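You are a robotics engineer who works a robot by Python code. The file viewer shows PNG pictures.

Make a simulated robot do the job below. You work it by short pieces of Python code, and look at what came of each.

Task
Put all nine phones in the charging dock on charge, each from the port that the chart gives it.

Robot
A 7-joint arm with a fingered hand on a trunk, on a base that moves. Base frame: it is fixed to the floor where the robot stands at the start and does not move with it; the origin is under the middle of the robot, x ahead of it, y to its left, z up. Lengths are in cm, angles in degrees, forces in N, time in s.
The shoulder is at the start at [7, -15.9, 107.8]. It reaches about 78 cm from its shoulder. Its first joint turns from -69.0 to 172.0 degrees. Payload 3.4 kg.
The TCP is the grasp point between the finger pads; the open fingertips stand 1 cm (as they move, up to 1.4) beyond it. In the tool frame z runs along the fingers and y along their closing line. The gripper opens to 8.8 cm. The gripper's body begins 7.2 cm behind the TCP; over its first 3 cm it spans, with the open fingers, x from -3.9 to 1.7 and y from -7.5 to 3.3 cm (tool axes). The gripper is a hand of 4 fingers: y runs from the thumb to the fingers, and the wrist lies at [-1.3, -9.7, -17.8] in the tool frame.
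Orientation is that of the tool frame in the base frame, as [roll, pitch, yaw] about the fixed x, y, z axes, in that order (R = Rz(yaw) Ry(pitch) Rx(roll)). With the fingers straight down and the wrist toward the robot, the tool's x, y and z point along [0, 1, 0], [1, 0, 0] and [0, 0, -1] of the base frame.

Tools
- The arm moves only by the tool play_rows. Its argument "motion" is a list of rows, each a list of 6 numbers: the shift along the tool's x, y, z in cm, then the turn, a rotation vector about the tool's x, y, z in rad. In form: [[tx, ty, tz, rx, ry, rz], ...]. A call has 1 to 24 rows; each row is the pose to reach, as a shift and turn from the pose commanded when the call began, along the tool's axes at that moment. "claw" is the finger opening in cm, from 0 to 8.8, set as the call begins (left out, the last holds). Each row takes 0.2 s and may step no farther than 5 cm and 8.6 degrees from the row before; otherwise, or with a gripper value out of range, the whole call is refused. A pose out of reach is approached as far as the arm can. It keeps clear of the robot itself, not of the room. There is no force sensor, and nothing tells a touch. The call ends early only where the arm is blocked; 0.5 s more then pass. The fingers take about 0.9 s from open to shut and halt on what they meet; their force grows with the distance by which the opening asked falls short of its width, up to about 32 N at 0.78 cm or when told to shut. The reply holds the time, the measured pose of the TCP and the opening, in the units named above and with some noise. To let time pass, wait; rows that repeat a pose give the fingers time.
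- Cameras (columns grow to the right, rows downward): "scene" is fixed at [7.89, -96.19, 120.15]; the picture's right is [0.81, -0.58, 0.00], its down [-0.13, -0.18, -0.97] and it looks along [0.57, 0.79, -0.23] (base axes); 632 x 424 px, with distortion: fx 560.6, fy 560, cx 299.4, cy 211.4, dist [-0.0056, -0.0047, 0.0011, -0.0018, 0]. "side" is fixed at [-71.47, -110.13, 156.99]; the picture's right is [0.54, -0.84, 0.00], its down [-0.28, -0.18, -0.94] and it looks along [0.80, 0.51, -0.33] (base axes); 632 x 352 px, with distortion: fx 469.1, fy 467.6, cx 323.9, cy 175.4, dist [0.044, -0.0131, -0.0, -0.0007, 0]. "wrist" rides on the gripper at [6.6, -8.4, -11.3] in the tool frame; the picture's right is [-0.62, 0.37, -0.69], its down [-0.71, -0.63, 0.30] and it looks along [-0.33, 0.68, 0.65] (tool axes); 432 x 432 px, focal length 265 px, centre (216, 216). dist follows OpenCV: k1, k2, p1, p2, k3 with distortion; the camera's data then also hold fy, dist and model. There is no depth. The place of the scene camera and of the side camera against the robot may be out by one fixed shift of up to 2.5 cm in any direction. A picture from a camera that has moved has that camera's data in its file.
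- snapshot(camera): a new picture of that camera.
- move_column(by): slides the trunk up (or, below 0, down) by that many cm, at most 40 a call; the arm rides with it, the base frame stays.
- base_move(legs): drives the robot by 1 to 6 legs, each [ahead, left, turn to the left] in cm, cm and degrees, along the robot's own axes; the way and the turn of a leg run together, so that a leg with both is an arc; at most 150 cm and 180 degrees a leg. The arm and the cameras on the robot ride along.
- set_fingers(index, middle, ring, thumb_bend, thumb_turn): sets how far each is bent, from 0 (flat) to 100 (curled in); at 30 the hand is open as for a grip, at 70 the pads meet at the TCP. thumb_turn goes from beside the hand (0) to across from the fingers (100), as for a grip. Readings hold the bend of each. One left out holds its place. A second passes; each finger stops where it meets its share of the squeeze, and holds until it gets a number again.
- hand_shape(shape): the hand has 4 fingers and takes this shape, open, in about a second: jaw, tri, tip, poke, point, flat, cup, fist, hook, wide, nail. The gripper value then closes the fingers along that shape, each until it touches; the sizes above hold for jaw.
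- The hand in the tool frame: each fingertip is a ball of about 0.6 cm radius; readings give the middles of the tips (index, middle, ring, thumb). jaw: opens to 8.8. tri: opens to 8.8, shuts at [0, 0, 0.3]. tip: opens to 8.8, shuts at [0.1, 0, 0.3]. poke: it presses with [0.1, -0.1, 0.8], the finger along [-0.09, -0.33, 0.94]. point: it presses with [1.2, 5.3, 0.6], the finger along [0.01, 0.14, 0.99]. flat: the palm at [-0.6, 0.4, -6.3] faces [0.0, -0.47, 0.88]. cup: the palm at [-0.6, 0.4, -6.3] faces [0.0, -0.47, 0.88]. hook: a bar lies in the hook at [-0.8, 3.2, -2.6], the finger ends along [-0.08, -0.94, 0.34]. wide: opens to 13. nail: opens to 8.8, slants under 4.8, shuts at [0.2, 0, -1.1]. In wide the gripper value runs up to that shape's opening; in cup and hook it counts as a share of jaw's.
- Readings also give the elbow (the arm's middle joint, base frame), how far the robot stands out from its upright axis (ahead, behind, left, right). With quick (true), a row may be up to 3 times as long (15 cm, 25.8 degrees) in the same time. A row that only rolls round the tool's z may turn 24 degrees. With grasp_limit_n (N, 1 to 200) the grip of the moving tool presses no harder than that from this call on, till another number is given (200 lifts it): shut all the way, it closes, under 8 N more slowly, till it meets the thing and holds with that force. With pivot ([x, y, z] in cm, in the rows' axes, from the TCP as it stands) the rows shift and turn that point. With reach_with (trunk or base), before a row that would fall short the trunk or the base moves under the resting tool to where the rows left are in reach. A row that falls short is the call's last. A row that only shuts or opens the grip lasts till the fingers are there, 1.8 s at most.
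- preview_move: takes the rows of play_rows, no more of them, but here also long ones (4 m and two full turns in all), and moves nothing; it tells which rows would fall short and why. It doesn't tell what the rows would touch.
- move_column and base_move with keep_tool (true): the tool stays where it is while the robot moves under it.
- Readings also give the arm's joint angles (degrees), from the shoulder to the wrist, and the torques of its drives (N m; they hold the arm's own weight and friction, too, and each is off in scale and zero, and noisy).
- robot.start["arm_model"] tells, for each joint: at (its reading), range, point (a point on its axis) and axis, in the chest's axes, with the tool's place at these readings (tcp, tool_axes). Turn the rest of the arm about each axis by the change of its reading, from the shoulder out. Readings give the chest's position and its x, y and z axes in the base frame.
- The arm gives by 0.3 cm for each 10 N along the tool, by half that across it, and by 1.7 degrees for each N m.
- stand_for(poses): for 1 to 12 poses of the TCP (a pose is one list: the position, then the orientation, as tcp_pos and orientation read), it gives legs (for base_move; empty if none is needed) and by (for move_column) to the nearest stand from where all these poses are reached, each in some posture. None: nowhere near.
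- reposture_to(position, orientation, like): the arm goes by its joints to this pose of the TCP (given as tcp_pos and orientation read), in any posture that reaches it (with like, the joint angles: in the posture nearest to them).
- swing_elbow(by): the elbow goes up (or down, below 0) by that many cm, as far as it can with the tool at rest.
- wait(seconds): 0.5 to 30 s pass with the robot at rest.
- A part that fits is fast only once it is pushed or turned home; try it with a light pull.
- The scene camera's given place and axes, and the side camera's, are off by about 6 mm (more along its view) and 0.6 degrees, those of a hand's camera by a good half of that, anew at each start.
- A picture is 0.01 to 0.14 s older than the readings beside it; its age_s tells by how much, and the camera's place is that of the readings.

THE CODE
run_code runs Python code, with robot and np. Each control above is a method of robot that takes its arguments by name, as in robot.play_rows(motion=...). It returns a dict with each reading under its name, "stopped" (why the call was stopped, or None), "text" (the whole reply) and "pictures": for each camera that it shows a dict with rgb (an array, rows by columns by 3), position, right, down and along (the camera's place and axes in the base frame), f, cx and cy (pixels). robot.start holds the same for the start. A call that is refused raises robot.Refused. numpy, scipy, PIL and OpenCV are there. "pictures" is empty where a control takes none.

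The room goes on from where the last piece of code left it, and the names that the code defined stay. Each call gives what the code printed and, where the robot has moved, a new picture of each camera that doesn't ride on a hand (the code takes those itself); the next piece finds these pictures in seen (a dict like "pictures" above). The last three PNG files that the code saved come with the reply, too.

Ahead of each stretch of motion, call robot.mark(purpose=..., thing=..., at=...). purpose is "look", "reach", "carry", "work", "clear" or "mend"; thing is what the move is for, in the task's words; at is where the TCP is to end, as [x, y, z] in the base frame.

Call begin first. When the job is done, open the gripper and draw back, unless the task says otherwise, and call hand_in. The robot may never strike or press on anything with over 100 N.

Request:
begin()

```text
The code runs in /workdir/runs/start0.
t: 0.0
tcp_pos: [44.21, 0.49, 111.57]
orientation: [180.0, -0.1, 90.0]
opening: 8.76
shape: jaw
bend: [30.0, 30.0, 30.0, 30.0, 97.0]
fingertips: [[0.43, 4.98, 0.24], [-0.79, 5.07, 0.21], [-2.27, 5.03, 0.04], [-0.03, -4.94, 0.1]]
joint angles: [149.7, 28.2, 66.1, 108.2, 105.7, 72.3, -106.6]
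joint torques: [8.83, 0.1, 3.98, -3.87, -0.37, -0.15, 0.04]
elbow: [21.14, -26.88, 129.36]
trunk travel left (down, up): [-70.0, 14.0]
robot x, y, heading: [-0.1, -0.51, -0.1]
stands out: [50.6, 22.5, 22.2, 33.7]
chest position: [0.12, -0.13, 107.75]
chest axes: [[1.0, 0.0, -0.0004], [0.0, 1.0, 0.0009], [0.0004, -0.0009, 1.0]]
at 0 s; pictures: scene, side
```

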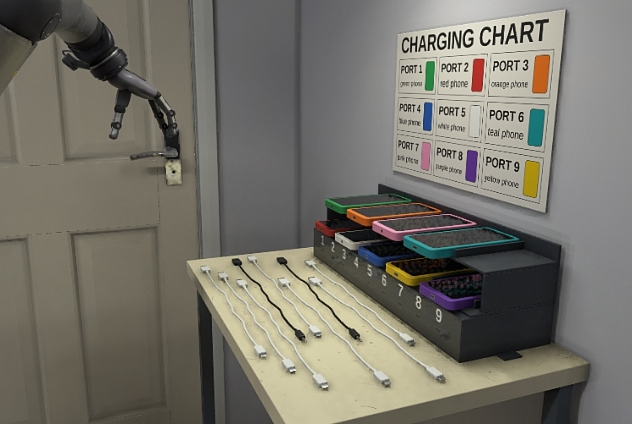

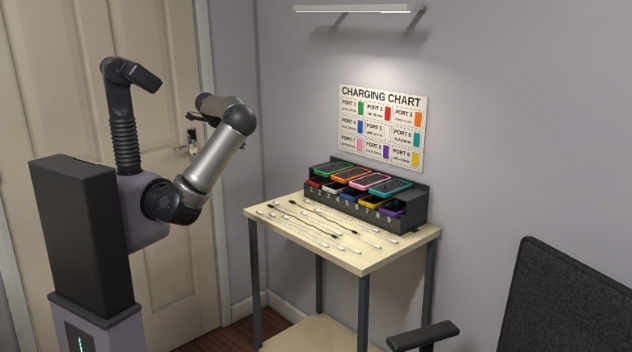

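```python
import numpy as np, cv2
from PIL import Image
s=robot.start
print(s.keys())
for k,v in s.items():
    if k not in('pictures','text'): print(k,v)
for c,p in s['pictures'].items():
    print(c,{k:(v if k!='rgb' else v.shape) for k,v in p.items()})
def crop(rgb,x0,y0,x1,y1,k,name):
    im=Image.fromarray(rgb[y0:y1,x0:x1]).resize(((x1-x0)*k,(y1-y0)*k),Image.BICUBIC); im.save(name)
sc=s['pictures']['scene']['rgb']
crop(sc,180,170,600,424,3,'a.png')
crop(sc,380,0,580,220,4,'b.png')
crop(s['pictures']['side']['rgb'],230,140,450,290,5,'c.png')
```

```text
dict_keys(['stopped', 'text', 't', 'tcp_pos', 'orientation', 'opening', 'shape', 'bend', 'fingertips', 'joint angles', 'joint torques', 'elbow', 'trunk travel left (down, up)', 'robot x, y, heading', 'stands out', 'chest position', 'chest axes', 'pictures', 'arm_model'])
stopped None
t 0.0
tcp_pos [44.21, 0.49, 111.57]
orientation [180.0, -0.1, 90.0]
opening 8.76
shape jaw
bend [30.0, 30.0, 30.0, 30.0, 97.0]
fingertips [[0.43, 4.98, 0.24], [-0.79, 5.07, 0.21], [-2.27, 5.03, 0.04], [-0.03, -4.94, 0.1]]
joint angles [149.7, 28.2, 66.1, 108.2, 105.7, 72.3, -106.6]
joint torques [8.83, 0.1, 3.98, -3.87, -0.37, -0.15, 0.04]
elbow [21.14, -26.88, 129.36]
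trunk travel left (down, up) [-70.0, 14.0]
robot x, y, heading [-0.1, -0.51, -0.1]
stands out [50.6, 22.5, 22.2, 33.7]
chest position [0.12, -0.13, 107.75]
chest axes [[1.0, 0.0, -0.0004], [0.0, 1.0, 0.0009], [0.0004, -0.0009, 1.0]]
arm_model {'at': [149.67, 28.22, 66.06, 108.19, 105.68, 72.33, -106.64], 'range': [[-66.0, 170.0], [-23.0, 147.0], [-147.0, 147.0], [2.0, 144.0], [-164.0, 164.0], [-115.0, 115.0], [-172.0, 172.0]], 'point': [[6.96, -9.12, 0.04], [6.96, -15.79, 0.04], [10.69, -19.75, 6.43], [21.02, -26.69, 21.81], [26.49, -18.72, 23.29], [34.46, -0.58, 21.74], [37.77, -0.58, 17.35]], 'axis': [[0.0, -1.0, 0.0009], [0.8633, -0.0004, -0.5047], [0.4447, -0.4722, 0.7611], [-0.6922, 0.3581, 0.6266], [0.4012, 0.9126, -0.0784], [-0.7647, 0.2866, -0.5772], [0.6022, -0.0008, -0.7983]], 'slides': [False, False, False, False, False, False, False], 'tcp': [44.16, 0.67, 3.96], 'tool_axes': [[0.0006, 1.0, -0.0005], [1.0, -0.0006, 0.0005], [0.0005, -0.0005, -1.0]]}
scene {'position': array([  7.89, -96.19, 120.15]), 'right': array([ 0.8131, -0.5821,  0.    ]), 'down': array([-0.1311, -0.1832, -0.9743]), 'along': array([ 0.5671,  0.7922, -0.2253]), 'f': 560.6, 'cx': 299.4, 'cy': 211.4, 'fy': 560.0, 'dist': array([-0.0056, -0.0047,  0.0011, -0.0018,  0.    ]), 'model': 'radial', 'age_s': 0.08, 'rgb': (424, 632, 3)}
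wrist {'position': array([ 35.77,   6.89, 122.72]), 'right': array([ 0.3659, -0.6213,  0.6929]), 'down': array([-0.6298, -0.7134, -0.3071]), 'along': array([ 0.6851, -0.3241, -0.6524]), 'f': 264.7, 'cx': 216.0, 'cy': 216.0, 'age_s': 0.081, 'rgb': (432, 432, 3)}
side {'position': array([ -71.47, -110.13,  156.99]), 'right': array([ 0.5376, -0.8432,  0.    ]), 'down': array([-0.2772, -0.1767, -0.9444]), 'along': array([ 0.7963,  0.5077, -0.3287]), 'f': 469.1, 'cx': 323.9, 'cy': 175.4, 'fy': 467.6, 'dist': array([ 0.044 , -0.0131, -0.    , -0.0007,  0.    ]), 'model': 'radial', 'age_s': 0.109, 'rgb': (352, 632, 3)}
at 0 s; pictures: a.png, b.png, c.png
```

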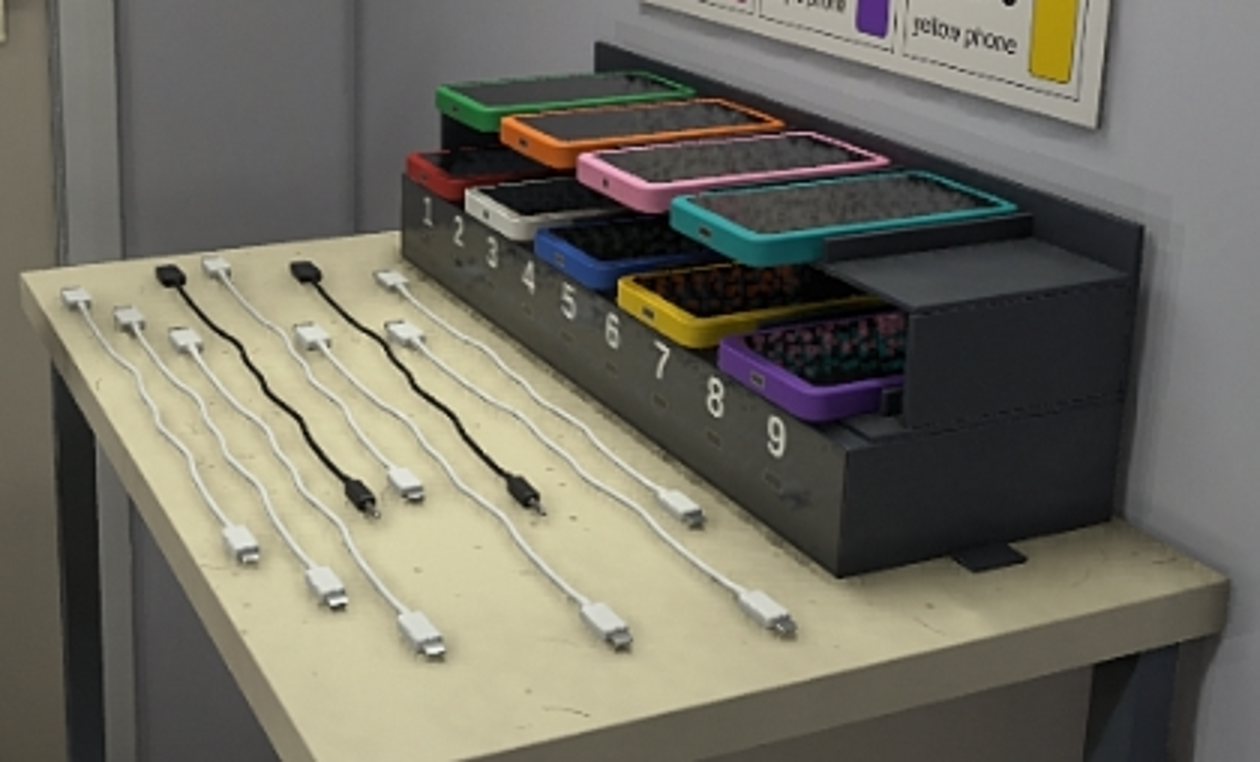

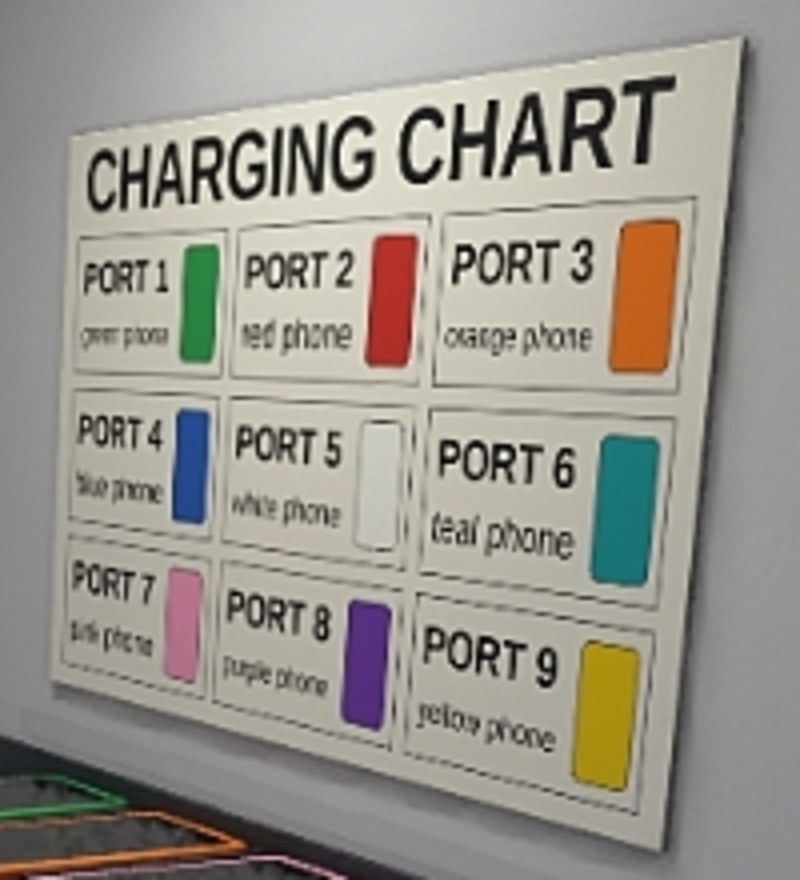

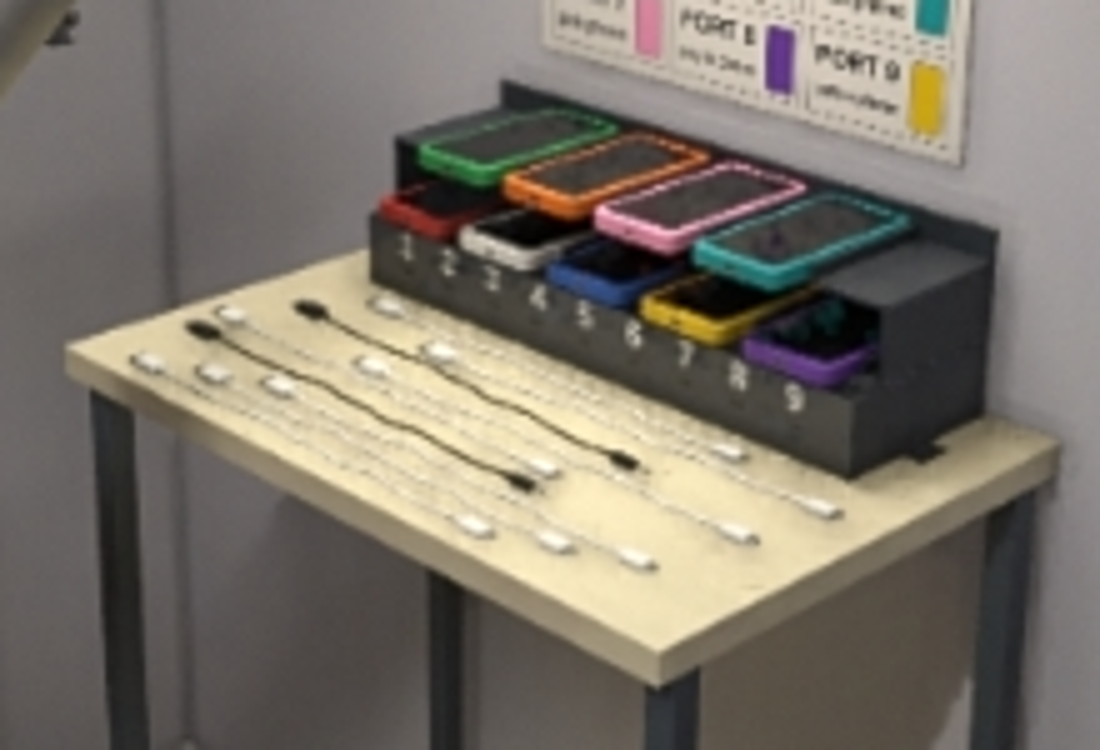

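```python
def snap(cam,n=1):
    acc=None
    for i in range(n):
        r=robot.snapshot(camera=cam); p=r['pictures'][cam]
        a=p['rgb'].astype(np.float32); acc=a if acc is None else acc+a
    p=dict(p); p['rgb']=np.clip(acc/n+0.5,0,255).astype(np.uint8); p['f32']=acc/n; p['r']={k:v for k,v in r.items() if k!='pictures'}
    return p
import time
t=time.time()
S0=snap('scene',8); D0=snap('side',8); W0=snap('wrist',4)
print(time.time()-t, S0['r']['t'],W0['r']['text'])
crop(S0['rgb'],180,230,400,400,6,'a.png')
crop(S0['rgb'],300,180,520,380,6,'b.png')
crop(W0['rgb'],0,0,432,432,2,'c.png')
```

```text
Traceback (most recent call last):
  File "code2", line 12, in <module>
    print(time.time()-t, S0['r']['t'],W0['r']['text'])
                         ~~~~~~~^^^^^
KeyError: 't'
at 0 s; pictures: none, as the robot has not moved
```

```python
print(W0['r'])
crop(S0['rgb'],180,230,400,400,6,'a.png')
crop(S0['rgb'],300,180,520,380,6,'b.png')
crop(W0['rgb'],0,0,432,432,2,'c.png')
```

```text
{'stopped': None, 'text': 'taken', 'taken': ''}
at 0 s; pictures: a.png, b.png, c.png
```

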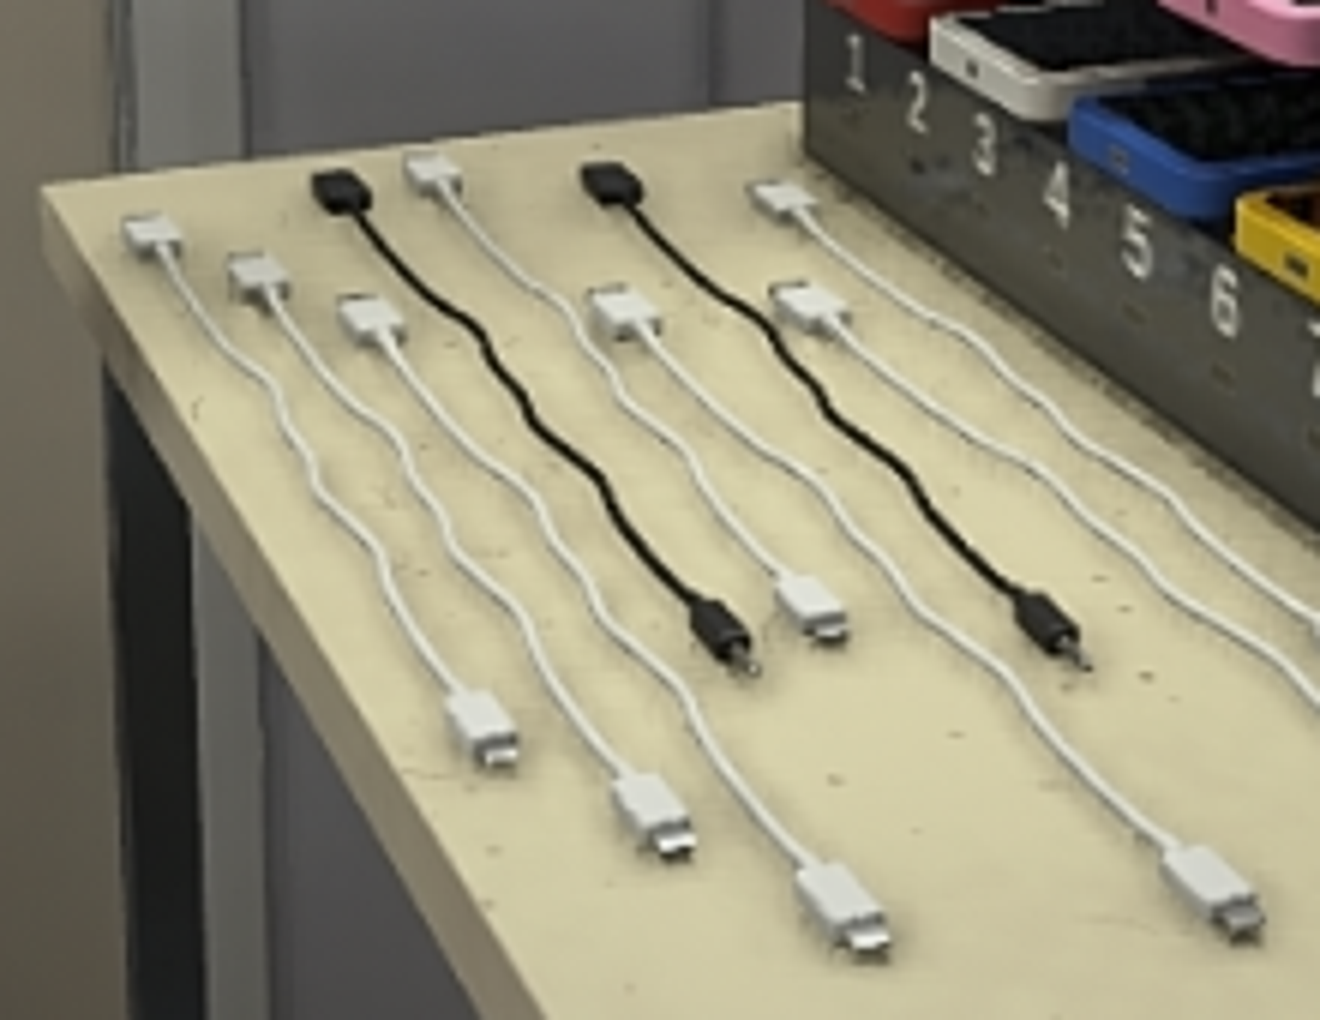

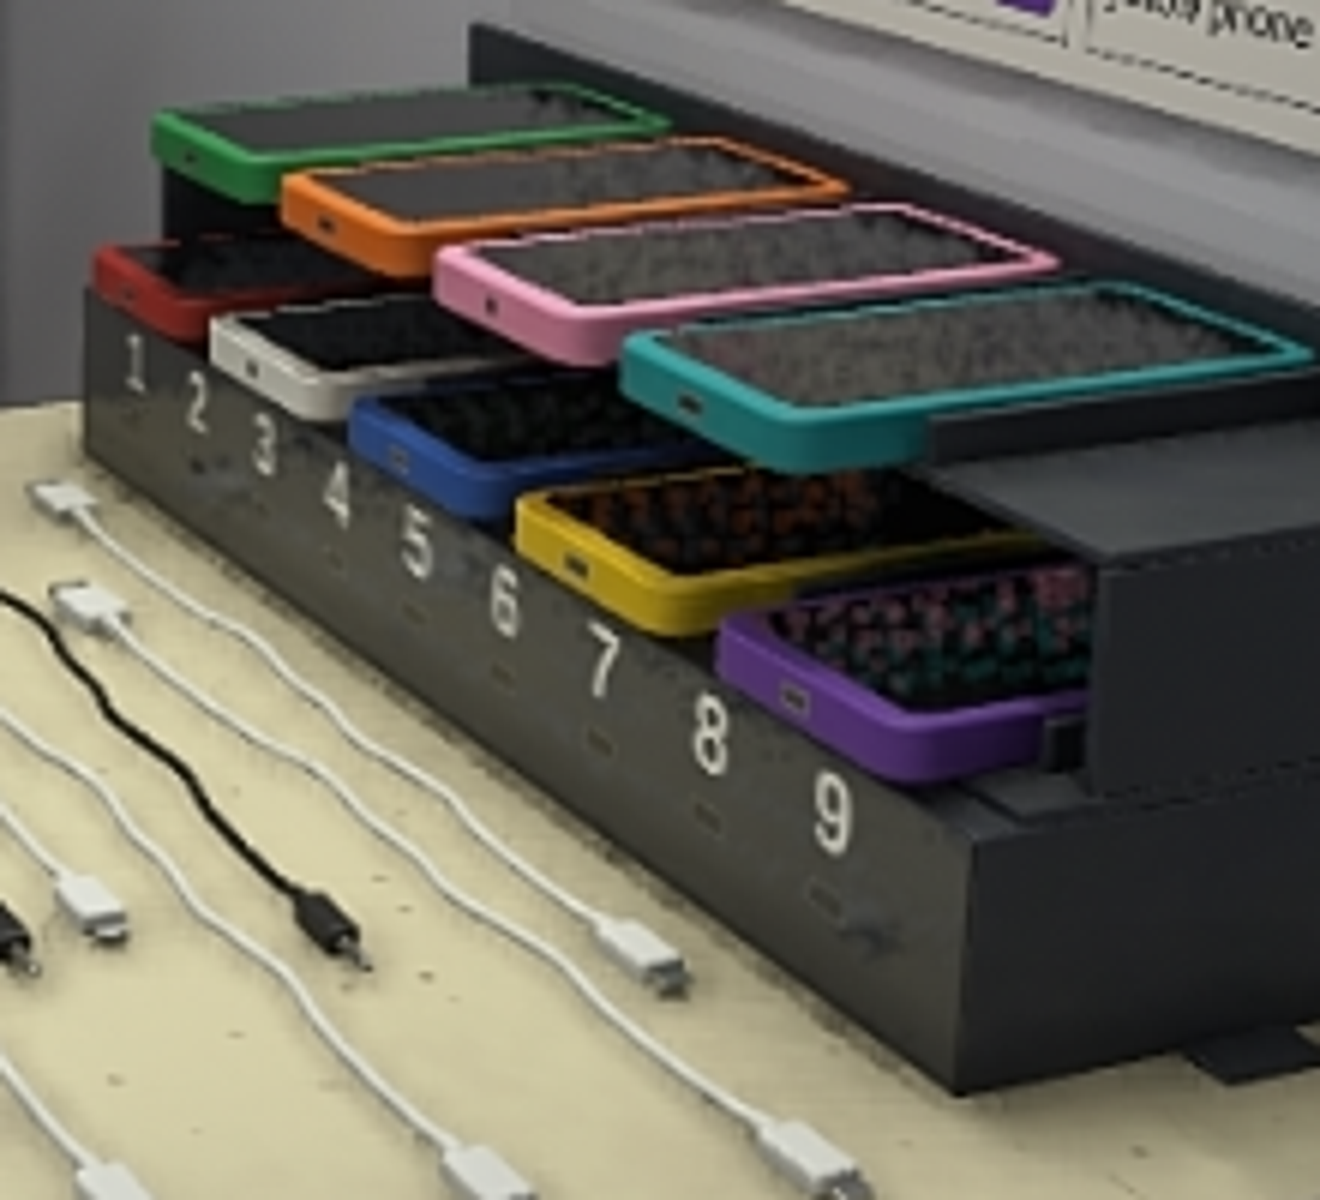

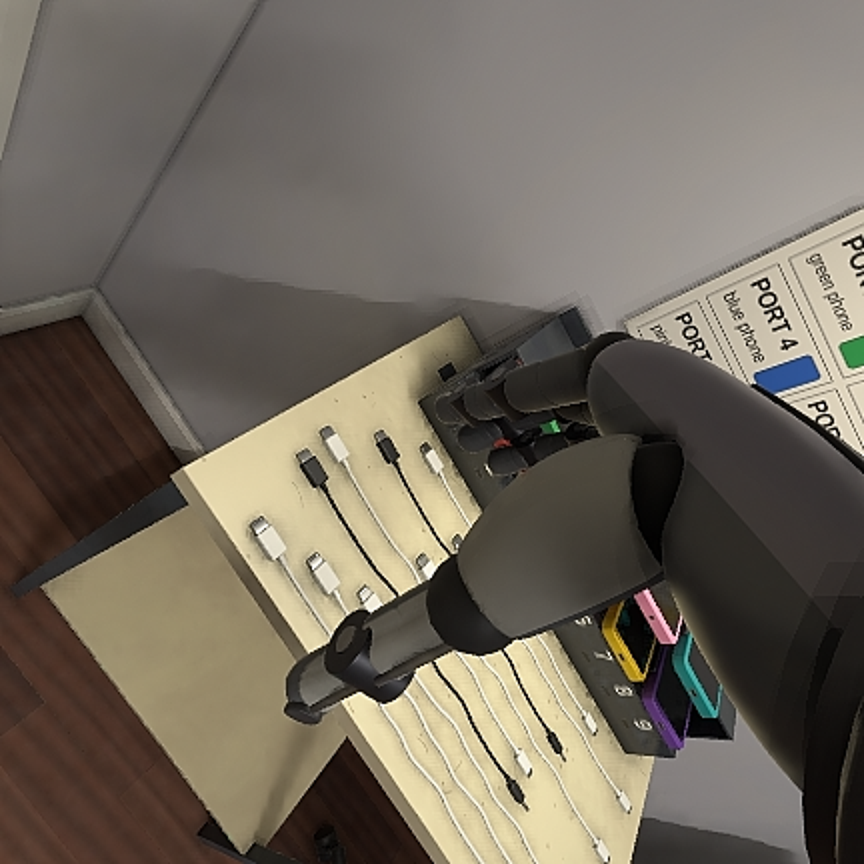

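```python
from scipy.optimize import least_squares
from scipy.spatial.transform import Rotation as Rot
np.set_printoptions(precision=2,suppress=True,linewidth=160)
def camR(p): return np.array([p['right'],p['down'],p['along']],float)
def Kd(p):
    K=np.array([[p['f'],0,p['cx']],[0,p.get('fy',p['f']),p['cy']],[0,0,1.]]); d=np.array(p.get('dist',np.zeros(5)),float); return K,d
def proj(p,X):
    X=np.atleast_2d(np.array(X,float)); Y=(X-p['position'])@camR(p).T
    K,d=Kd(p); x=Y[:,0]/Y[:,2]; y=Y[:,1]/Y[:,2]; r2=x*x+y*y
    k=1+d[0]*r2+d[1]*r2*r2+d[4]*r2**3
    xd=x*k+2*d[2]*x*y+d[3]*(r2+2*x*x); yd=y*k+d[2]*(r2+2*y*y)+2*d[3]*x*y
    return np.stack([K[0,0]*xd+K[0,2],K[1,1]*yd+K[1,2]],1)
def ray(p,uv):
    K,d=Kd(p); q=cv2.undistortPoints(np.array(uv,float).reshape(-1,1,2),K,d).reshape(-1,2)[0]
    v=np.array([q[0],q[1],1])@camR(p); return np.array(p['position'],float),v/np.linalg.norm(v)
def onplane(p,uv,ax,val):
    o,v=ray(p,uv); return o+v*(val-o[ax])/v[ax]
def tri(obs):
    A=np.zeros((3,3));b=np.zeros(3)
    for p,uv in obs:
        o,v=ray(p,uv); M=np.eye(3)-np.outer(v,v); A+=M;b+=M@o
    X=np.linalg.solve(A,b); return X,[ (proj(p,X)[0]-uv).round(1).tolist() for p,uv in obs]
def un(u,v,x0,y0,k): return np.array([x0+(u+0.5)/k-0.5,y0+(v+0.5)/k-0.5])
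sa=lambda u,v:un(u,v,180,170,3); sd=lambda u,v:un(u,v,230,140,5); sw=lambda u,v:un(u,v,0,0,2)
s6a=lambda u,v:un(u,v,180,230,6); s6b=lambda u,v:un(u,v,300,180,6)
pts={'table FL':[(S0,s6a(42,187)),(D0,sd(66,346)),(W0,sw(172,475))],
'table BR':[(S0,sa(1228,580)),(D0,sd(1060,442))],
'dock FR bottom':[(S0,s6b(957,1097)),(D0,sd(850,478)),(W0,sw(625,752))],
'dock FR top':[(S0,s6b(975,840)),(D0,sd(853,402))],
'dock FL bottom':[(S0,s6b(85,455)),(D0,sd(371,280)),(W0,sw(419,399))],
'n9':[(S0,s6b(833,812)),(D0,sd(795,398)),(W0,sw(644,724))],
'n1':[(S0,s6b(136,362)),(D0,sd(408,247))],
'blackD small':[(S0,s6a(720,628)),(D0,sd(521,482)),(W0,sw(516,791))],
'blackG small':[(S0,s6a(1046,622)),(D0,sd(624,459)),(W0,sw(556,742))],
'blackD big':[(S0,s6a(342,190)),(D0,sd(203,329)),(W0,sw(313,470))],
'blackG big':[(S0,s6a(612,183)),(D0,sd(310,309)),(W0,sw(388,450))],
'A big':[(S0,s6a(153,234)),(D0,sd(148,363)),(W0,sw(269,541))],
'back top R':[(S0,sa(1143,226)),(D0,sd(998,231))],
'back top L':[(S0,sa(596,42)),(D0,sd(501,79))],
}
for k,o in pts.items():
    print(k,*tri(o[:2]), '| with wrist', *(tri([o[0],o[2]]) if len(o)>2 else ''))
```

```text
table FL [53.11  6.64 84.56] [[0.3, -1.1], [-0.1, 0.6]] | with wrist [52.21  4.18 85.28] [[1.1, -0.6], [-1.8, 1.0]]
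table BR [ 75.87 -64.81  85.53] [[0.3, -2.0], [-0.0, 0.7]] | with wrist
dock FR bottom [ 62.5  -54.97  85.62] [[0.2, -2.6], [0.1, 1.0]] | with wrist [ 63.09 -54.84  85.43] [[2.2, -3.0], [-1.8, 1.0]]
dock FR top [ 63.05 -54.59  91.07] [[0.4, -1.6], [-0.1, 0.6]] | with wrist
dock FL bottom [76.4  -5.9  84.79] [[0.5, -1.8], [-0.2, 0.9]] | with wrist [75.43 -7.73 85.67] [[2.2, -2.8], [-3.1, 1.8]]
n9 [ 64.1  -49.92  89.79] [[0.3, -1.5], [-0.1, 0.6]] | with wrist [ 64.16 -50.15  90.08] [[2.1, -3.1], [-2.0, 1.0]]
n1 [ 74.79 -10.75  89.41] [[0.4, -1.0], [-0.1, 0.5]] | with wrist
blackD small [ 51.06 -35.99  85.19] [[0.2, -1.2], [0.0, 0.5]] | with wrist [ 50.76 -37.05  85.86] [[2.8, -2.5], [-2.3, 1.9]]
blackG small [ 57.5  -40.36  85.32] [[0.2, -1.8], [0.0, 0.7]] | with wrist [ 57.24 -41.18  85.89] [[2.7, -2.9], [-2.3, 1.6]]
blackD big [60.58 -0.92 85.04] [[0.3, -1.1], [-0.1, 0.6]] | with wrist [59.75 -3.25 85.98] [[2.3, -1.9], [-3.2, 2.0]]
blackG big [68.41 -5.55 85.03] [[0.3, -1.2], [-0.1, 0.6]] | with wrist [67.25 -7.87 86.05] [[2.0, -2.1], [-2.6, 1.6]]
A big [53.29 -1.46 85.02] [[0.2, -0.9], [-0.1, 0.5]] | with wrist [52.64 -3.89 85.99] [[2.7, -1.7], [-3.6, 2.4]]
back top R [ 78.45 -58.15  99.13] [[1.4, -1.7], [-0.5, 0.7]] | with wrist
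back top L [91.46 -9.07 98.99] [[0.7, -1.4], [-0.3, 0.7]] | with wrist
at 0 s; pictures: none, as the robot has not moved
```

```python
robot.mark(purpose="reach",thing="first cable's plug",at=[66,-8,86])
r=robot.hand_shape(shape='tip')
print(r['text'])
S1=snap('scene',4); W1=snap('wrist',2); D1=snap('side',4)
crop(S1['rgb'],0,0,220,180,5,'a.png')
crop(W1['rgb'],0,0,432,432,2,'b.png')
crop(D1['rgb'],140,60,280,240,5,'c.png')
```

```text
t: 0.9
tcp_pos: [44.18, 0.5, 111.6]
orientation: [180.0, -0.1, 90.0]
opening: 8.8
shape: tip
bend: [31.0, 90.0, 93.0, 33.0, 97.0]
fingertips: [[0.05, 4.84, 0.22], [-0.78, -0.3, -3.52], [-2.1, -0.6, -4.21], [-0.03, -4.94, 0.1]]
joint angles: [149.7, 28.2, 66.1, 108.2, 105.7, 72.4, -106.7]
joint torques: [9.2, 0.45, 4.08, -3.9, -0.32, -0.12, 0.04]
elbow: [21.14, -26.88, 129.36]
trunk travel left (down, up): [-70.0, 14.0]
robot x, y, heading: [-0.1, -0.51, -0.1]
stands out: [49.9, 22.5, 22.2, 33.7]
chest position: [0.12, -0.13, 107.75]
chest axes: [[1.0, 0.0, -0.0003], [0.0, 1.0, 0.0009], [0.0003, -0.0009, 1.0]]
at 1 s; pictures: scene, side, a.png, b.png, c.png
```

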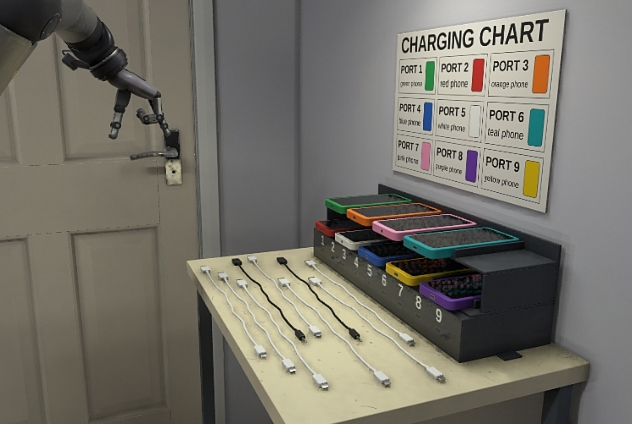

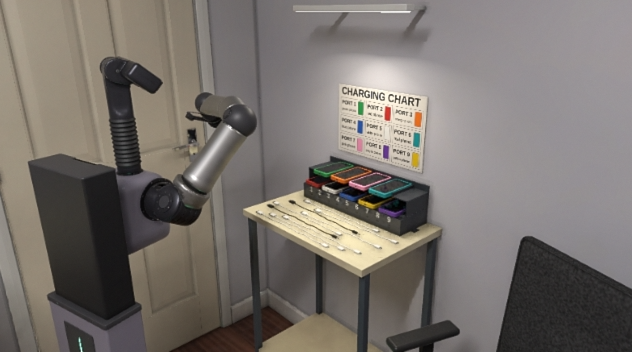

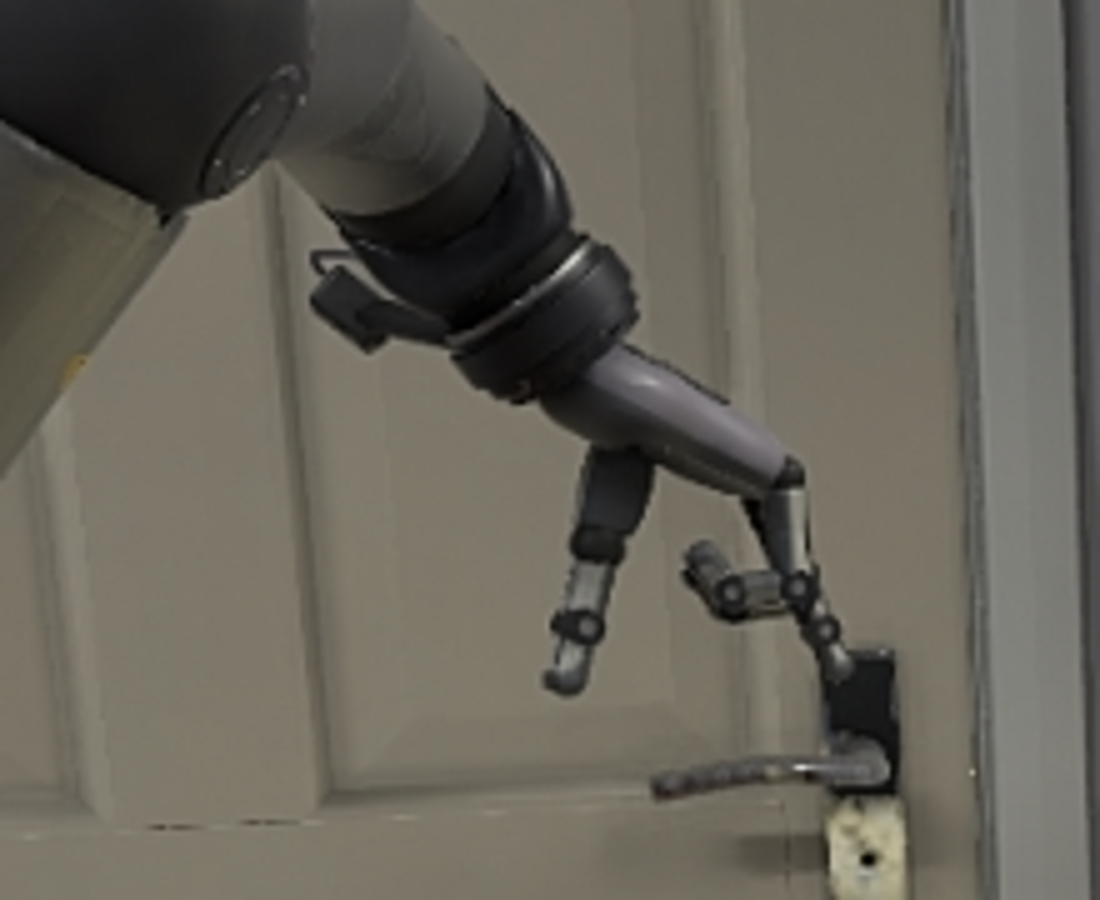

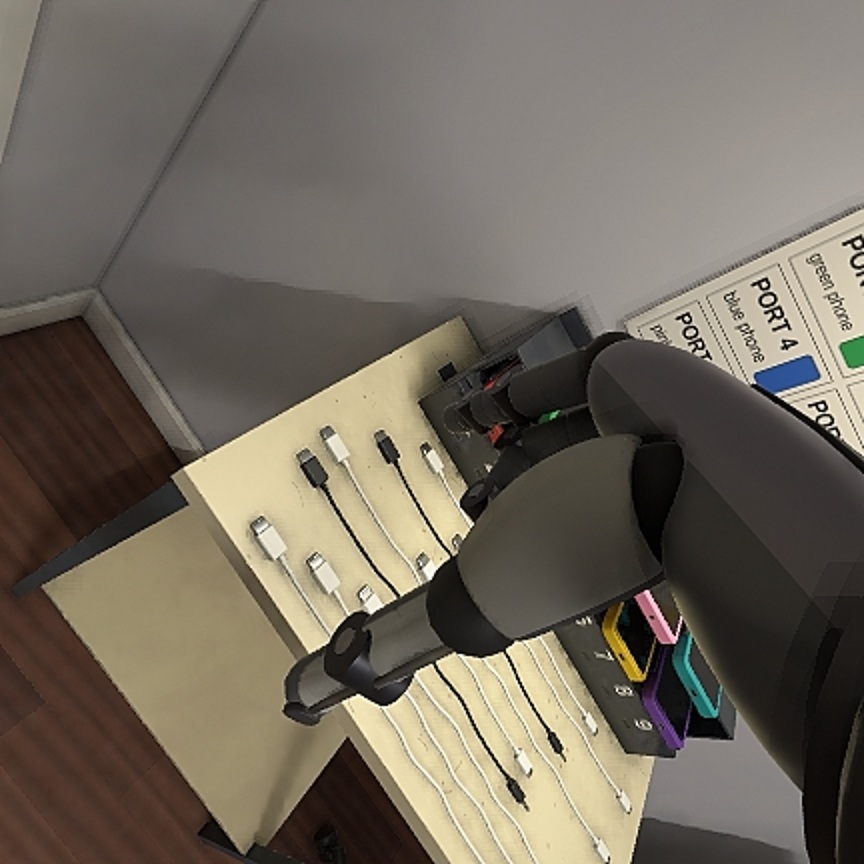

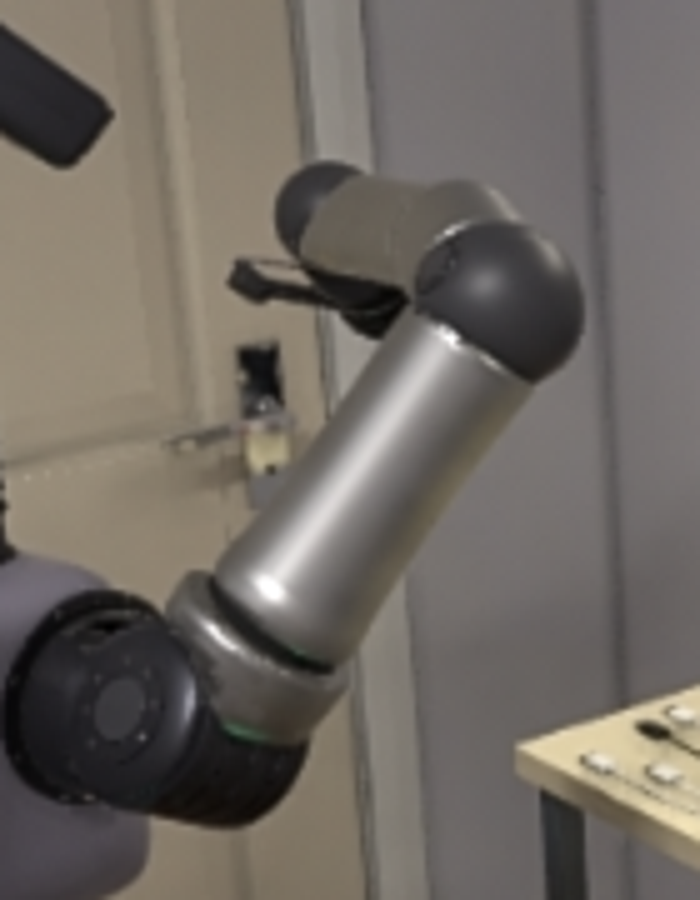

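```python
AM=robot.start['arm_model']
Q0=np.array(AM['at']); QR=np.array(AM['range']); AP=np.array(AM['point']); AA=np.array(AM['axis']); AA/=np.linalg.norm(AA,axis=1)[:,None]
T0=np.array(AM['tcp']); R0=Rot.from_matrix(np.array(AM['tool_axes']).T).as_matrix()
def rodr(a,th):
    K=np.array([[0,-a[2],a[1]],[a[2],0,-a[0]],[-a[1],a[0],0]]); return np.eye(3)+np.sin(th)*K+(1-np.cos(th))*K@K
def fk(q,full=False):
    R=np.eye(3); t=np.zeros(3); P=[];A=[]
    for i in range(7):
        P.append(R@AP[i]+t); A.append(R@AA[i])
        Ri=rodr(AA[i],np.radians(q[i]-Q0[i])); ti=AP[i]-Ri@AP[i]
        t=R@ti+t; R=R@Ri
    if full: return R@T0+t,R@R0,np.array(P),np.array(A)
    return R@T0+t,R@R0
def ik(p,R,q,it=60,null=0.0):
    q=np.array(q,float)
    for k in range(it):
        x,Rr,P,A=fk(q,True)
        e=np.r_[p-x,20*Rot.from_matrix(R@Rr.T).as_rotvec()]
        J=np.vstack([np.cross(A,x-P).T,20*A.T])
        if np.linalg.norm(e)<0.02 and (null==0 or k>15): break
        Jp=J.T@np.linalg.inv(J@J.T+1.0*np.eye(6))
        dq=Jp@e
        if null:
            mid=QR.mean(1); hw=(QR[:,1]-QR[:,0])/2; g=-((q-mid)/hw)**5
            dq+=null*(np.eye(7)-np.linalg.pinv(J)@J)@g*(k<it-10)
        dq*=min(1,0.3/np.abs(dq).max())
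        q=np.clip(q+np.degrees(dq),QR[:,0],QR[:,1])
    x,Rr=fk(q); return q,np.linalg.norm(np.r_[p-x,20*Rot.from_matrix(R@Rr.T).as_rotvec()])
# rough dock frame
HD=np.radians(-15.8); O=np.array([76.0,-6.8,85.2])
def setframe():
    global U,V,Wv,RD
    U=np.array([np.cos(HD),np.sin(HD),0]);V=np.array([-np.sin(HD),np.cos(HD),0]);Wv=np.array([0,0,1.]);RD=np.array([U,V,Wv]).T
setframe()
d2b=lambda p:O+np.array(p,float)@RD.T
b2d=lambda p:(np.array(p,float)-O)@RD
big={'A':(153,234),'B':(258,275),'C':(372,315),'D':(342,190),'E':(434,173),'F':(624,310),'G':(612,183),'H':(812,306),'I':(785,198)}
sm={'A':s6a(483,722),'B':s6a(653,805),'C':s6a(838,897),'D':s6a(720,628),'E':s6a(811,600),'F':s6a(1208,880),'G':s6a(1046,622),'H':s6b(808,1155),'I':s6b(638,950)}
for k in big: print(k,b2d(onplane(S0,s6a(*big[k]),2,85.6)),b2d(onplane(S0,sm[k],2,85.6)))
print('table',b2d(onplane(S0,s6a(42,187),2,85.2)),b2d(onplane(S0,sa(1228,580),2,85.2)),b2d(onplane(D0,sd(662,650),2,85.2)))
print('dock',b2d(onplane(S0,s6b(957,1097),2,85.2)),b2d(onplane(S0,s6b(85,455),2,85.2)))
x,Rr,P,A=fk(Q0,True); print(P, np.linalg.norm(P[3]-P[1]),np.linalg.norm(P[5]-P[3]))
im=D0['rgb']; crop(im,0,150,470,352,3,'a.png')
```

```text
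A [-23.74  -3.26   0.4 ] [-23.02 -38.74   0.4 ]
B [-21.44  -8.19   0.4 ] [-20.69 -43.55   0.4 ]
C [-19.03 -12.79   0.4 ] [-18.43 -48.34   0.4 ]
D [-17.07  -0.92   0.4 ] [-16.51 -36.07   0.4 ]
E [-13.75  -0.19   0.4 ] [-13.96 -35.38   0.4 ]
F [-11.91 -14.91   0.4 ] [-11.21 -50.26   0.4 ]
G [-8.49 -3.24  0.4 ] [ -9.2  -38.38   0.4 ]
H [ -6.55 -16.48   0.4 ] [ -4.6  -51.59   0.4 ]
I [-3.66 -6.66  0.4 ] [ -3.06 -42.18   0.4 ]
table [-26.13   3.99   0.  ] [ 15.74 -55.79   0.  ] [-24.53 -56.24   0.  ]
dock [  0.18 -49.96   0.  ] [-0.9  -1.36  0.  ]
[[  6.96  -9.12   0.04]
 [  6.96 -15.79   0.04]
 [ 10.69 -19.75   6.43]
 [ 21.02 -26.69  21.81]
 [ 26.49 -18.72  23.29]
 [ 34.46  -0.58  21.74]
 [ 37.77  -0.58  17.35]] 28.11452471588307 29.366147176638616
at 1 s; pictures: a.png
```

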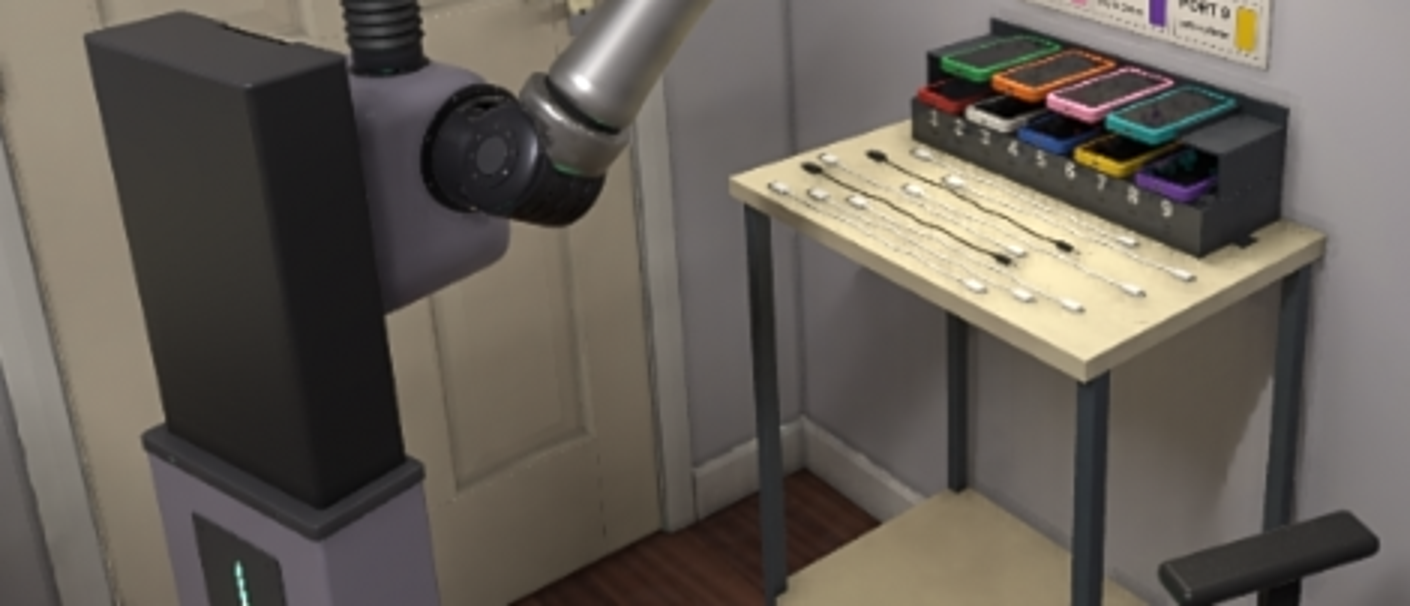

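```python
def Rg(psi,t):
    "hand orientation in base frame: plug direction heading psi (dock frame, deg), tilt t"
    a=np.radians(psi); tt=np.radians(t); d=U*np.cos(a)+V*np.sin(a)
    z=d*np.sin(tt)-Wv*np.cos(tt); x=d*np.cos(tt)+Wv*np.sin(tt); return np.array([x,np.cross(z,x),z]).T
# analytic posture scan (S-R-S arm)
Sh=AP[1]; Wt=R0.T@(AP[5]-T0); LU=np.linalg.norm(AP[3]-AP[1]); LF=np.linalg.norm(AP[5]-AP[3])
print(Wt, AA[0]@AA[1],AA[1]@AA[2],AA[2]@AA[3],AA[3]@AA[4],AA[4]@AA[5],AA[5]@AA[6])
def margin(q): return np.min(np.minimum(q-QR[:,0],QR[:,1]-q))
def tochest(p,R,st):
    bu,bv,bh,bz=st; c=d2b([bu,bv,0]); c[2]=bz; Rb=Rot.from_euler('z',HD+np.radians(bh)).as_matrix()
    return Rb.T@(p-c),Rb.T@R
def reach(pd,psi,t,st,q=None):
    q=Q0 if q is None else q
    p,R=tochest(d2b(pd),Rg(psi,t),st)
    x,Rr=fk(q); rv=Rot.from_matrix(R@Rr.T).as_rotvec()
    for s in (0.33,0.66,1):
        q,e=ik(x+(p-x)*s,Rot.from_rotvec(rv*s).as_matrix()@Rr,q,it=30,null=0.3)
    return q,e
tests={'pickA':([-23.7,-3,0.6],90,40),'pickE':([-13.7,0,0.6],90,40),'pickH':([-6,-16,0.6],90,40),
'D1':([-1.5,-5,2.5],0,40),'D9':([-1.5,-46,2.5],0,40),'D9back':([-12,-46,2.5],0,40),'P2':([-1.5,-10,12],0,40),'P8':([-1.5,-41,12],0,40),
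'sC1':([-18,-48,0.6],-90,40),'sE1':([-14,-35,0.6],-90,40),'sH2':([-5,-51,0.6],90,-30),'sA2':([-23,-38,0.6],90,-30),'o2P1':([-1.5,-5,7],180,-30),'o2P9':([-1.5,-46,7],180,-30)}
for st in [(-56,-8,0,118),(-54,0,0,118),(-54,-10,20,118),(-54,-15,20,121)]:
    print(st)
    for k,(pd,psi,t) in tests.items():
        q,e=reach(pd,psi,t,st); print('  ',k,q.round(0),'e %.1f m %.0f'%(e,margin(q)),'elbow',fk(q,True)[2][3].round(0))
```

```text
[ -1.26  -9.69 -17.78] -5.422973020756262e-05 -2.8779808902226343e-05 -1.0899955582659584e-05 -3.402083743688127e-05 5.9999632607702895e-06 4.7140144830999975e-05
(-56, -8, 0, 118)
   pickA [ 79.  42.  50. 137. -12.  58. -29.] e 0.0 m 7 elbow [ 29. -33.  -6.]
   pickE [ 81.  35.  59. 119.   2.  44. -35.] e 0.0 m 25 elbow [ 31. -30.  -5.]
   pickH [ 81.  59.  64. 106.  22.  12. -66.] e 0.0 m 38 elbow [ 23. -38.  -4.]
   D1 [94. -9. 49. 76. 68. 89. 16.] e 0.0 m 14 elbow [34. -9.  0.]
   D9 [100.  62.  44. 100.  28.  65.  -6.] e 0.0 m 44 elbow [ 22. -40.   0.]
   D9back [104.  83.  37. 122.  14.  74.  -7.] e 0.0 m 22 elbow [ 13. -43.  -1.]
   P2 [115.  -0.  46.  95.  78.  85.  15.] e 0.0 m 23 elbow [ 33. -14.  10.]
   P8 [114.  63.  46. 112.  38.  78. -14.] e 0.0 m 32 elbow [ 21. -40.   4.]
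   sC1 [107.  32.  14.  83. 113.  81.  41.] e 0.0 m 34 elbow [ 31. -30.   5.]
   sE1 [100.  19.  28.  75. 121.  91.  50.] e 0.0 m 24 elbow [ 34. -23.   2.]
   sH2 [ 115.   65.   26.   96.   30.   40. -116.] e 0.0 m 48 elbow [ 20. -41.   3.]
   sA2 [ 111.   89.   24.  142.    4.   76. -111.] e 0.0 m 2 elbow [  9. -44.  -2.]
   o2P1 [ 115.   19.   37.   98.    7.   -0. -116.] e 0.0 m 42 elbow [ 32. -23.  10.]
   o2P9 [  76.   44.  113.   17.  120.   82. -172.] e 50.2 m 0 elbow [ 29. -33.  -4.]
(-54, 0, 0, 118)
   pickA [ 76.  68.  47. 143. -23.  43. -37.] e 0.0 m 1 elbow [ 19. -41.  -5.]
   pickE [ 79.  55.  59. 127.  -4.  36. -41.] e 0.0 m 17 elbow [ 25. -37.  -5.]
   pickH [ 93.  69.  48. 106.  45.   0. -91.] e 0.0 m 38 elbow [ 19. -41.  -1.]
   D1 [103.   1.  41.  95.  67.  83.  25.] e 0.0 m 24 elbow [ 35. -14.   4.]
   D9 [100.  73.  44.  95.  24.  55. -14.] e 0.0 m 49 elbow [ 17. -42.  -0.]
   D9back [108.  99.  39. 116.  11.  60. -21.] e 0.0 m 28 elbow [  5. -44.  -3.]
   P2 [121.  11.  40. 110.  72.  81.  19.] e 0.0 m 34 elbow [ 32. -19.  13.]
   P8 [111.  79.  52. 110.  32.  71. -27.] e 0.0 m 34 elbow [ 15. -43.   1.]
   sC1 [109.  40.   8.  79. 108.  78.  33.] e 0.0 m 37 elbow [ 28. -33.   4.]
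   sE1 [104.  27.  19.  80. 117.  85.  44.] e 0.0 m 30 elbow [ 32. -27.   4.]
   sH2 [ 118.   73.   22.   87.   33.   28. -128.] e 0.0 m 44 elbow [ 16. -42.   2.]
   sA2 [  81.  109.   56.  138.    3.   56. -123.] e 0.0 m 6 elbow [  0. -43.  -1.]
   o2P1 [ 119.   35.   32.  106.   -1.   -3. -119.] e 0.0 m 38 elbow [ 29. -30.   9.]
   o2P9 [  78.   47.  104.    7.  134.   89. -172.] e 54.1 m 0 elbow [ 28. -35.  -4.]
(-54, -10, 20, 118)
   pickA [ 78.  54.  40. 144. -23.  74. -19.] e 1.3 m 0 elbow [ 24. -37.  -6.]
   pickE [ 84.  55.  50. 131.  -8.  56. -23.] e 0.0 m 13 elbow [ 25. -37.  -4.]
   pickH [ 98.  87.  40. 121.  -9.  17. -39.] e 0.0 m 23 elbow [ 10. -44.  -2.]
   D1 [106.   4.  34.  95.  81.  82.  33.] e 0.0 m 27 elbow [ 35. -16.   6.]
   D9 [107. 103.  41. 114.  16.  71. -15.] e 0.0 m 30 elbow [  4. -44.  -3.]
   D9back [ 89. 120.  49. 132.   3.  72. -11.] e 0.0 m 12 elbow [ -5. -41.  -2.]
   P2 [126.  13.  31. 112.  84.  82.  28.] e 0.0 m 32 elbow [ 31. -21.  14.]
   P8 [105. 104.  60. 127.  26.  88. -25.] e 0.0 m 17 elbow [  3. -44.  -2.]
   sC1 [  69.   74.   67.   96.   77.   99. -172.] e 45.7 m 0 elbow [ 16. -42.  -5.]
   sE1 [  59.   43.   84.   66.   86.  115. -172.] e 45.4 m 0 elbow [ 26. -33. -12.]
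   sH2 [  81.  107.   65.  109.   23.   45. -128.] e 0.0 m 35 elbow [  1. -43.  -0.]
   sA2 [  66.  117.   52.  144.  -10.   73. -100.] e 5.4 m 0 elbow [ -3. -42.   3.]
   o2P1 [ 128.   43.   22.  116.    6.   11. -118.] e 0.0 m 28 elbow [ 25. -34.  11.]
   o2P9 [ 170.  115.   30.   67.   98.   81. -172.] e 42.8 m 0 elbow [  8. -42. -11.]
(-54, -15, 20, 121)
   pickA [ 77.  35.  41. 136. -15.  80.  -9.] e 0.0 m 8 elbow [ 30. -30.  -7.]
   pickE [ 81.  40.  51. 122.  -6.  59. -17.] e 0.0 m 22 elbow [ 29. -32.  -5.]
   pickH [ 78.  75.  56. 117. -18.  26. -26.] e 0.0 m 27 elbow [ 16. -42.  -3.]
   D1 [96. -2. 38. 80. 80. 86. 29.] e 0.0 m 21 elbow [ 35. -13.   1.]
   D9 [108.  87.  29. 114.  18.  76.   3.] e 0.0 m 30 elbow [ 10. -44.  -1.]
   D9back [100. 108.  32. 132.   0.  83.  -1.] e 0.0 m 12 elbow [  0. -43.  -4.]
   P2 [117.   6.  35. 101.  87.  83.  29.] e 0.0 m 29 elbow [ 33. -17.  11.]
   P8 [111.  92.  46. 127.  26.  92. -11.] e 0.0 m 17 elbow [  9. -44.  -1.]
   sC1 [  63.   66.   71.   94.   80.   99. -172.] e 43.5 m 0 elbow [ 19. -40.  -7.]
   sE1 [  58.   39.   83.   68.   86.  113. -172.] e 42.8 m 0 elbow [ 27. -31. -13.]
   sH2 [  94.  101.   49.  111.   16.   53. -119.] e 0.0 m 33 elbow [  4. -44.  -2.]
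   sA2 [100. 102.  15. 144. -12.  89. -96.] e 2.7 m 0 elbow [  3. -43.  -4.]
   o2P1 [ 117.   35.   29.  110.    4.   16. -112.] e 0.0 m 34 elbow [ 29. -31.   8.]
   o2P9 [ 170.  119.   27.   75.   98.   76. -172.] e 41.2 m 0 elbow [  7. -41. -13.]
at 1 s; pictures: none, as the robot has not moved
```

```python
s3=lambda u,v:un(u,v,0,150,3)
print('corner',b2d(onplane(D0,s3(805,470),2,0)),'door foot',b2d(onplane(D0,s3(560,585),2,0)),'leg',b2d(onplane(D0,s3(775,600),2,15)))
print('handle',b2d(tri([(S0,[135,157]),(D0,un(170,443,140,60,5))])[0]))
print('robot now',b2d([-0.1,-0.5,85]),'tcp',b2d([44.2,0.5,111.6]))
print(d2b([-58,-5,0]))
W=robot.start['pictures']['wrist']
def rpy2R(o): return Rot.from_euler('xyz',o,degrees=True).as_matrix()
Rt=rpy2R(robot.start['orientation']); 
CT=Rt.T@(W['position']-np.array(robot.start['tcp_pos'])); CR=camR(W)@Rt; print(CT,CR)
def wcam(p,R): return dict(position=p+R@CT,right=R@CR[0],down=R@CR[1],along=R@CR[2],f=264.7,cx=216.,cy=216.)
def Rgr(psi,t,roll):
    a=np.radians(psi); d=U*np.cos(a)+V*np.sin(a); return Rot.from_rotvec(d*np.radians(roll)).as_matrix()@Rg(psi,t)
smd={k:b2d(onplane(S0,sm[k],2,85.6)) for k in sm}; bigd={k:b2d(onplane(S0,s6a(*big[k]),2,85.6)) for k in big}
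ports=[[0,-5.2-5.05*i,2.5] for i in range(9)]; ph=[[0,-5.2-5.05*i,6.8 if i%2==0 else 11.8] for i in range(9)]
hand_bg=W1['rgb']
def simview(pd,R):
    c=wcam(d2b(pd),R); im=(hand_bg*0.8).astype(np.uint8).copy()
    for nm,P,col in [(str(i+1),ports[i],(255,0,0)) for i in range(9)]+[('p%d'%(i+1),ph[i],(0,255,0)) for i in range(9)]+[(k,smd[k],(0,255,255)) for k in smd]+[(k.lower(),bigd[k],(255,0,255)) for k in bigd]:
        X=d2b(P)
        if (X-c['position'])@c['along']<1: continue
        u,v=proj(c,X)[0]
        if -10<u<440 and -10<v<440: cv2.circle(im,(int(u),int(v)),2,col,-1); cv2.putText(im,nm+':%d'%np.linalg.norm(X-c['position']),(int(u)+3,int(v)),0,0.35,col,1)
    return im
views=[([-18,-54,6],Rgr(80,30,0)),([-8,-52,7],Rgr(80,30,-15)),([-6,-38,8],Rgr(80,30,-20)),([-6,-22,8],Rgr(80,30,-20))]
for pd,R in views: c=wcam(d2b(pd),R); print(b2d(c['position']),c['along']@RD,'wrist',b2d(d2b(pd)+R@Wt))
ims=[simview(*v) for v in views]; Image.fromarray(np.vstack([np.hstack(ims[:2]),np.hstack(ims[2:])])).save('a.png')
```

```text
corner [ 13.09  50.21 -85.2 ] door foot [-35.52  51.03 -85.2 ] leg [-21.05   8.45 -70.2 ]
handle [-31.88  50.15  15.72]
robot now [-74.94 -14.66  -0.2 ] tcp [-32.59  -1.63  26.4 ]
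[18.83  4.18 85.2 ]
[  6.42  -8.44 -11.14] [[-0.62  0.37 -0.69]
 [-0.71 -0.63  0.31]
 [-0.33  0.69  0.65]]
[-26.31 -52.54  18.86] [ 0.68 -0.08 -0.73] wrist [-29.28 -62.15  20.77]
[-19.31 -50.02  17.23] [ 0.84 -0.1  -0.53] wrist [-22.72 -59.55  18.76]
[-18.14 -35.87  17.19] [ 0.89 -0.11 -0.45] wrist [-21.68 -45.38  18.56]
[-18.14 -19.87  17.19] [ 0.89 -0.11 -0.45] wrist [-21.68 -29.38  18.56]
at 1 s; pictures: a.png
```

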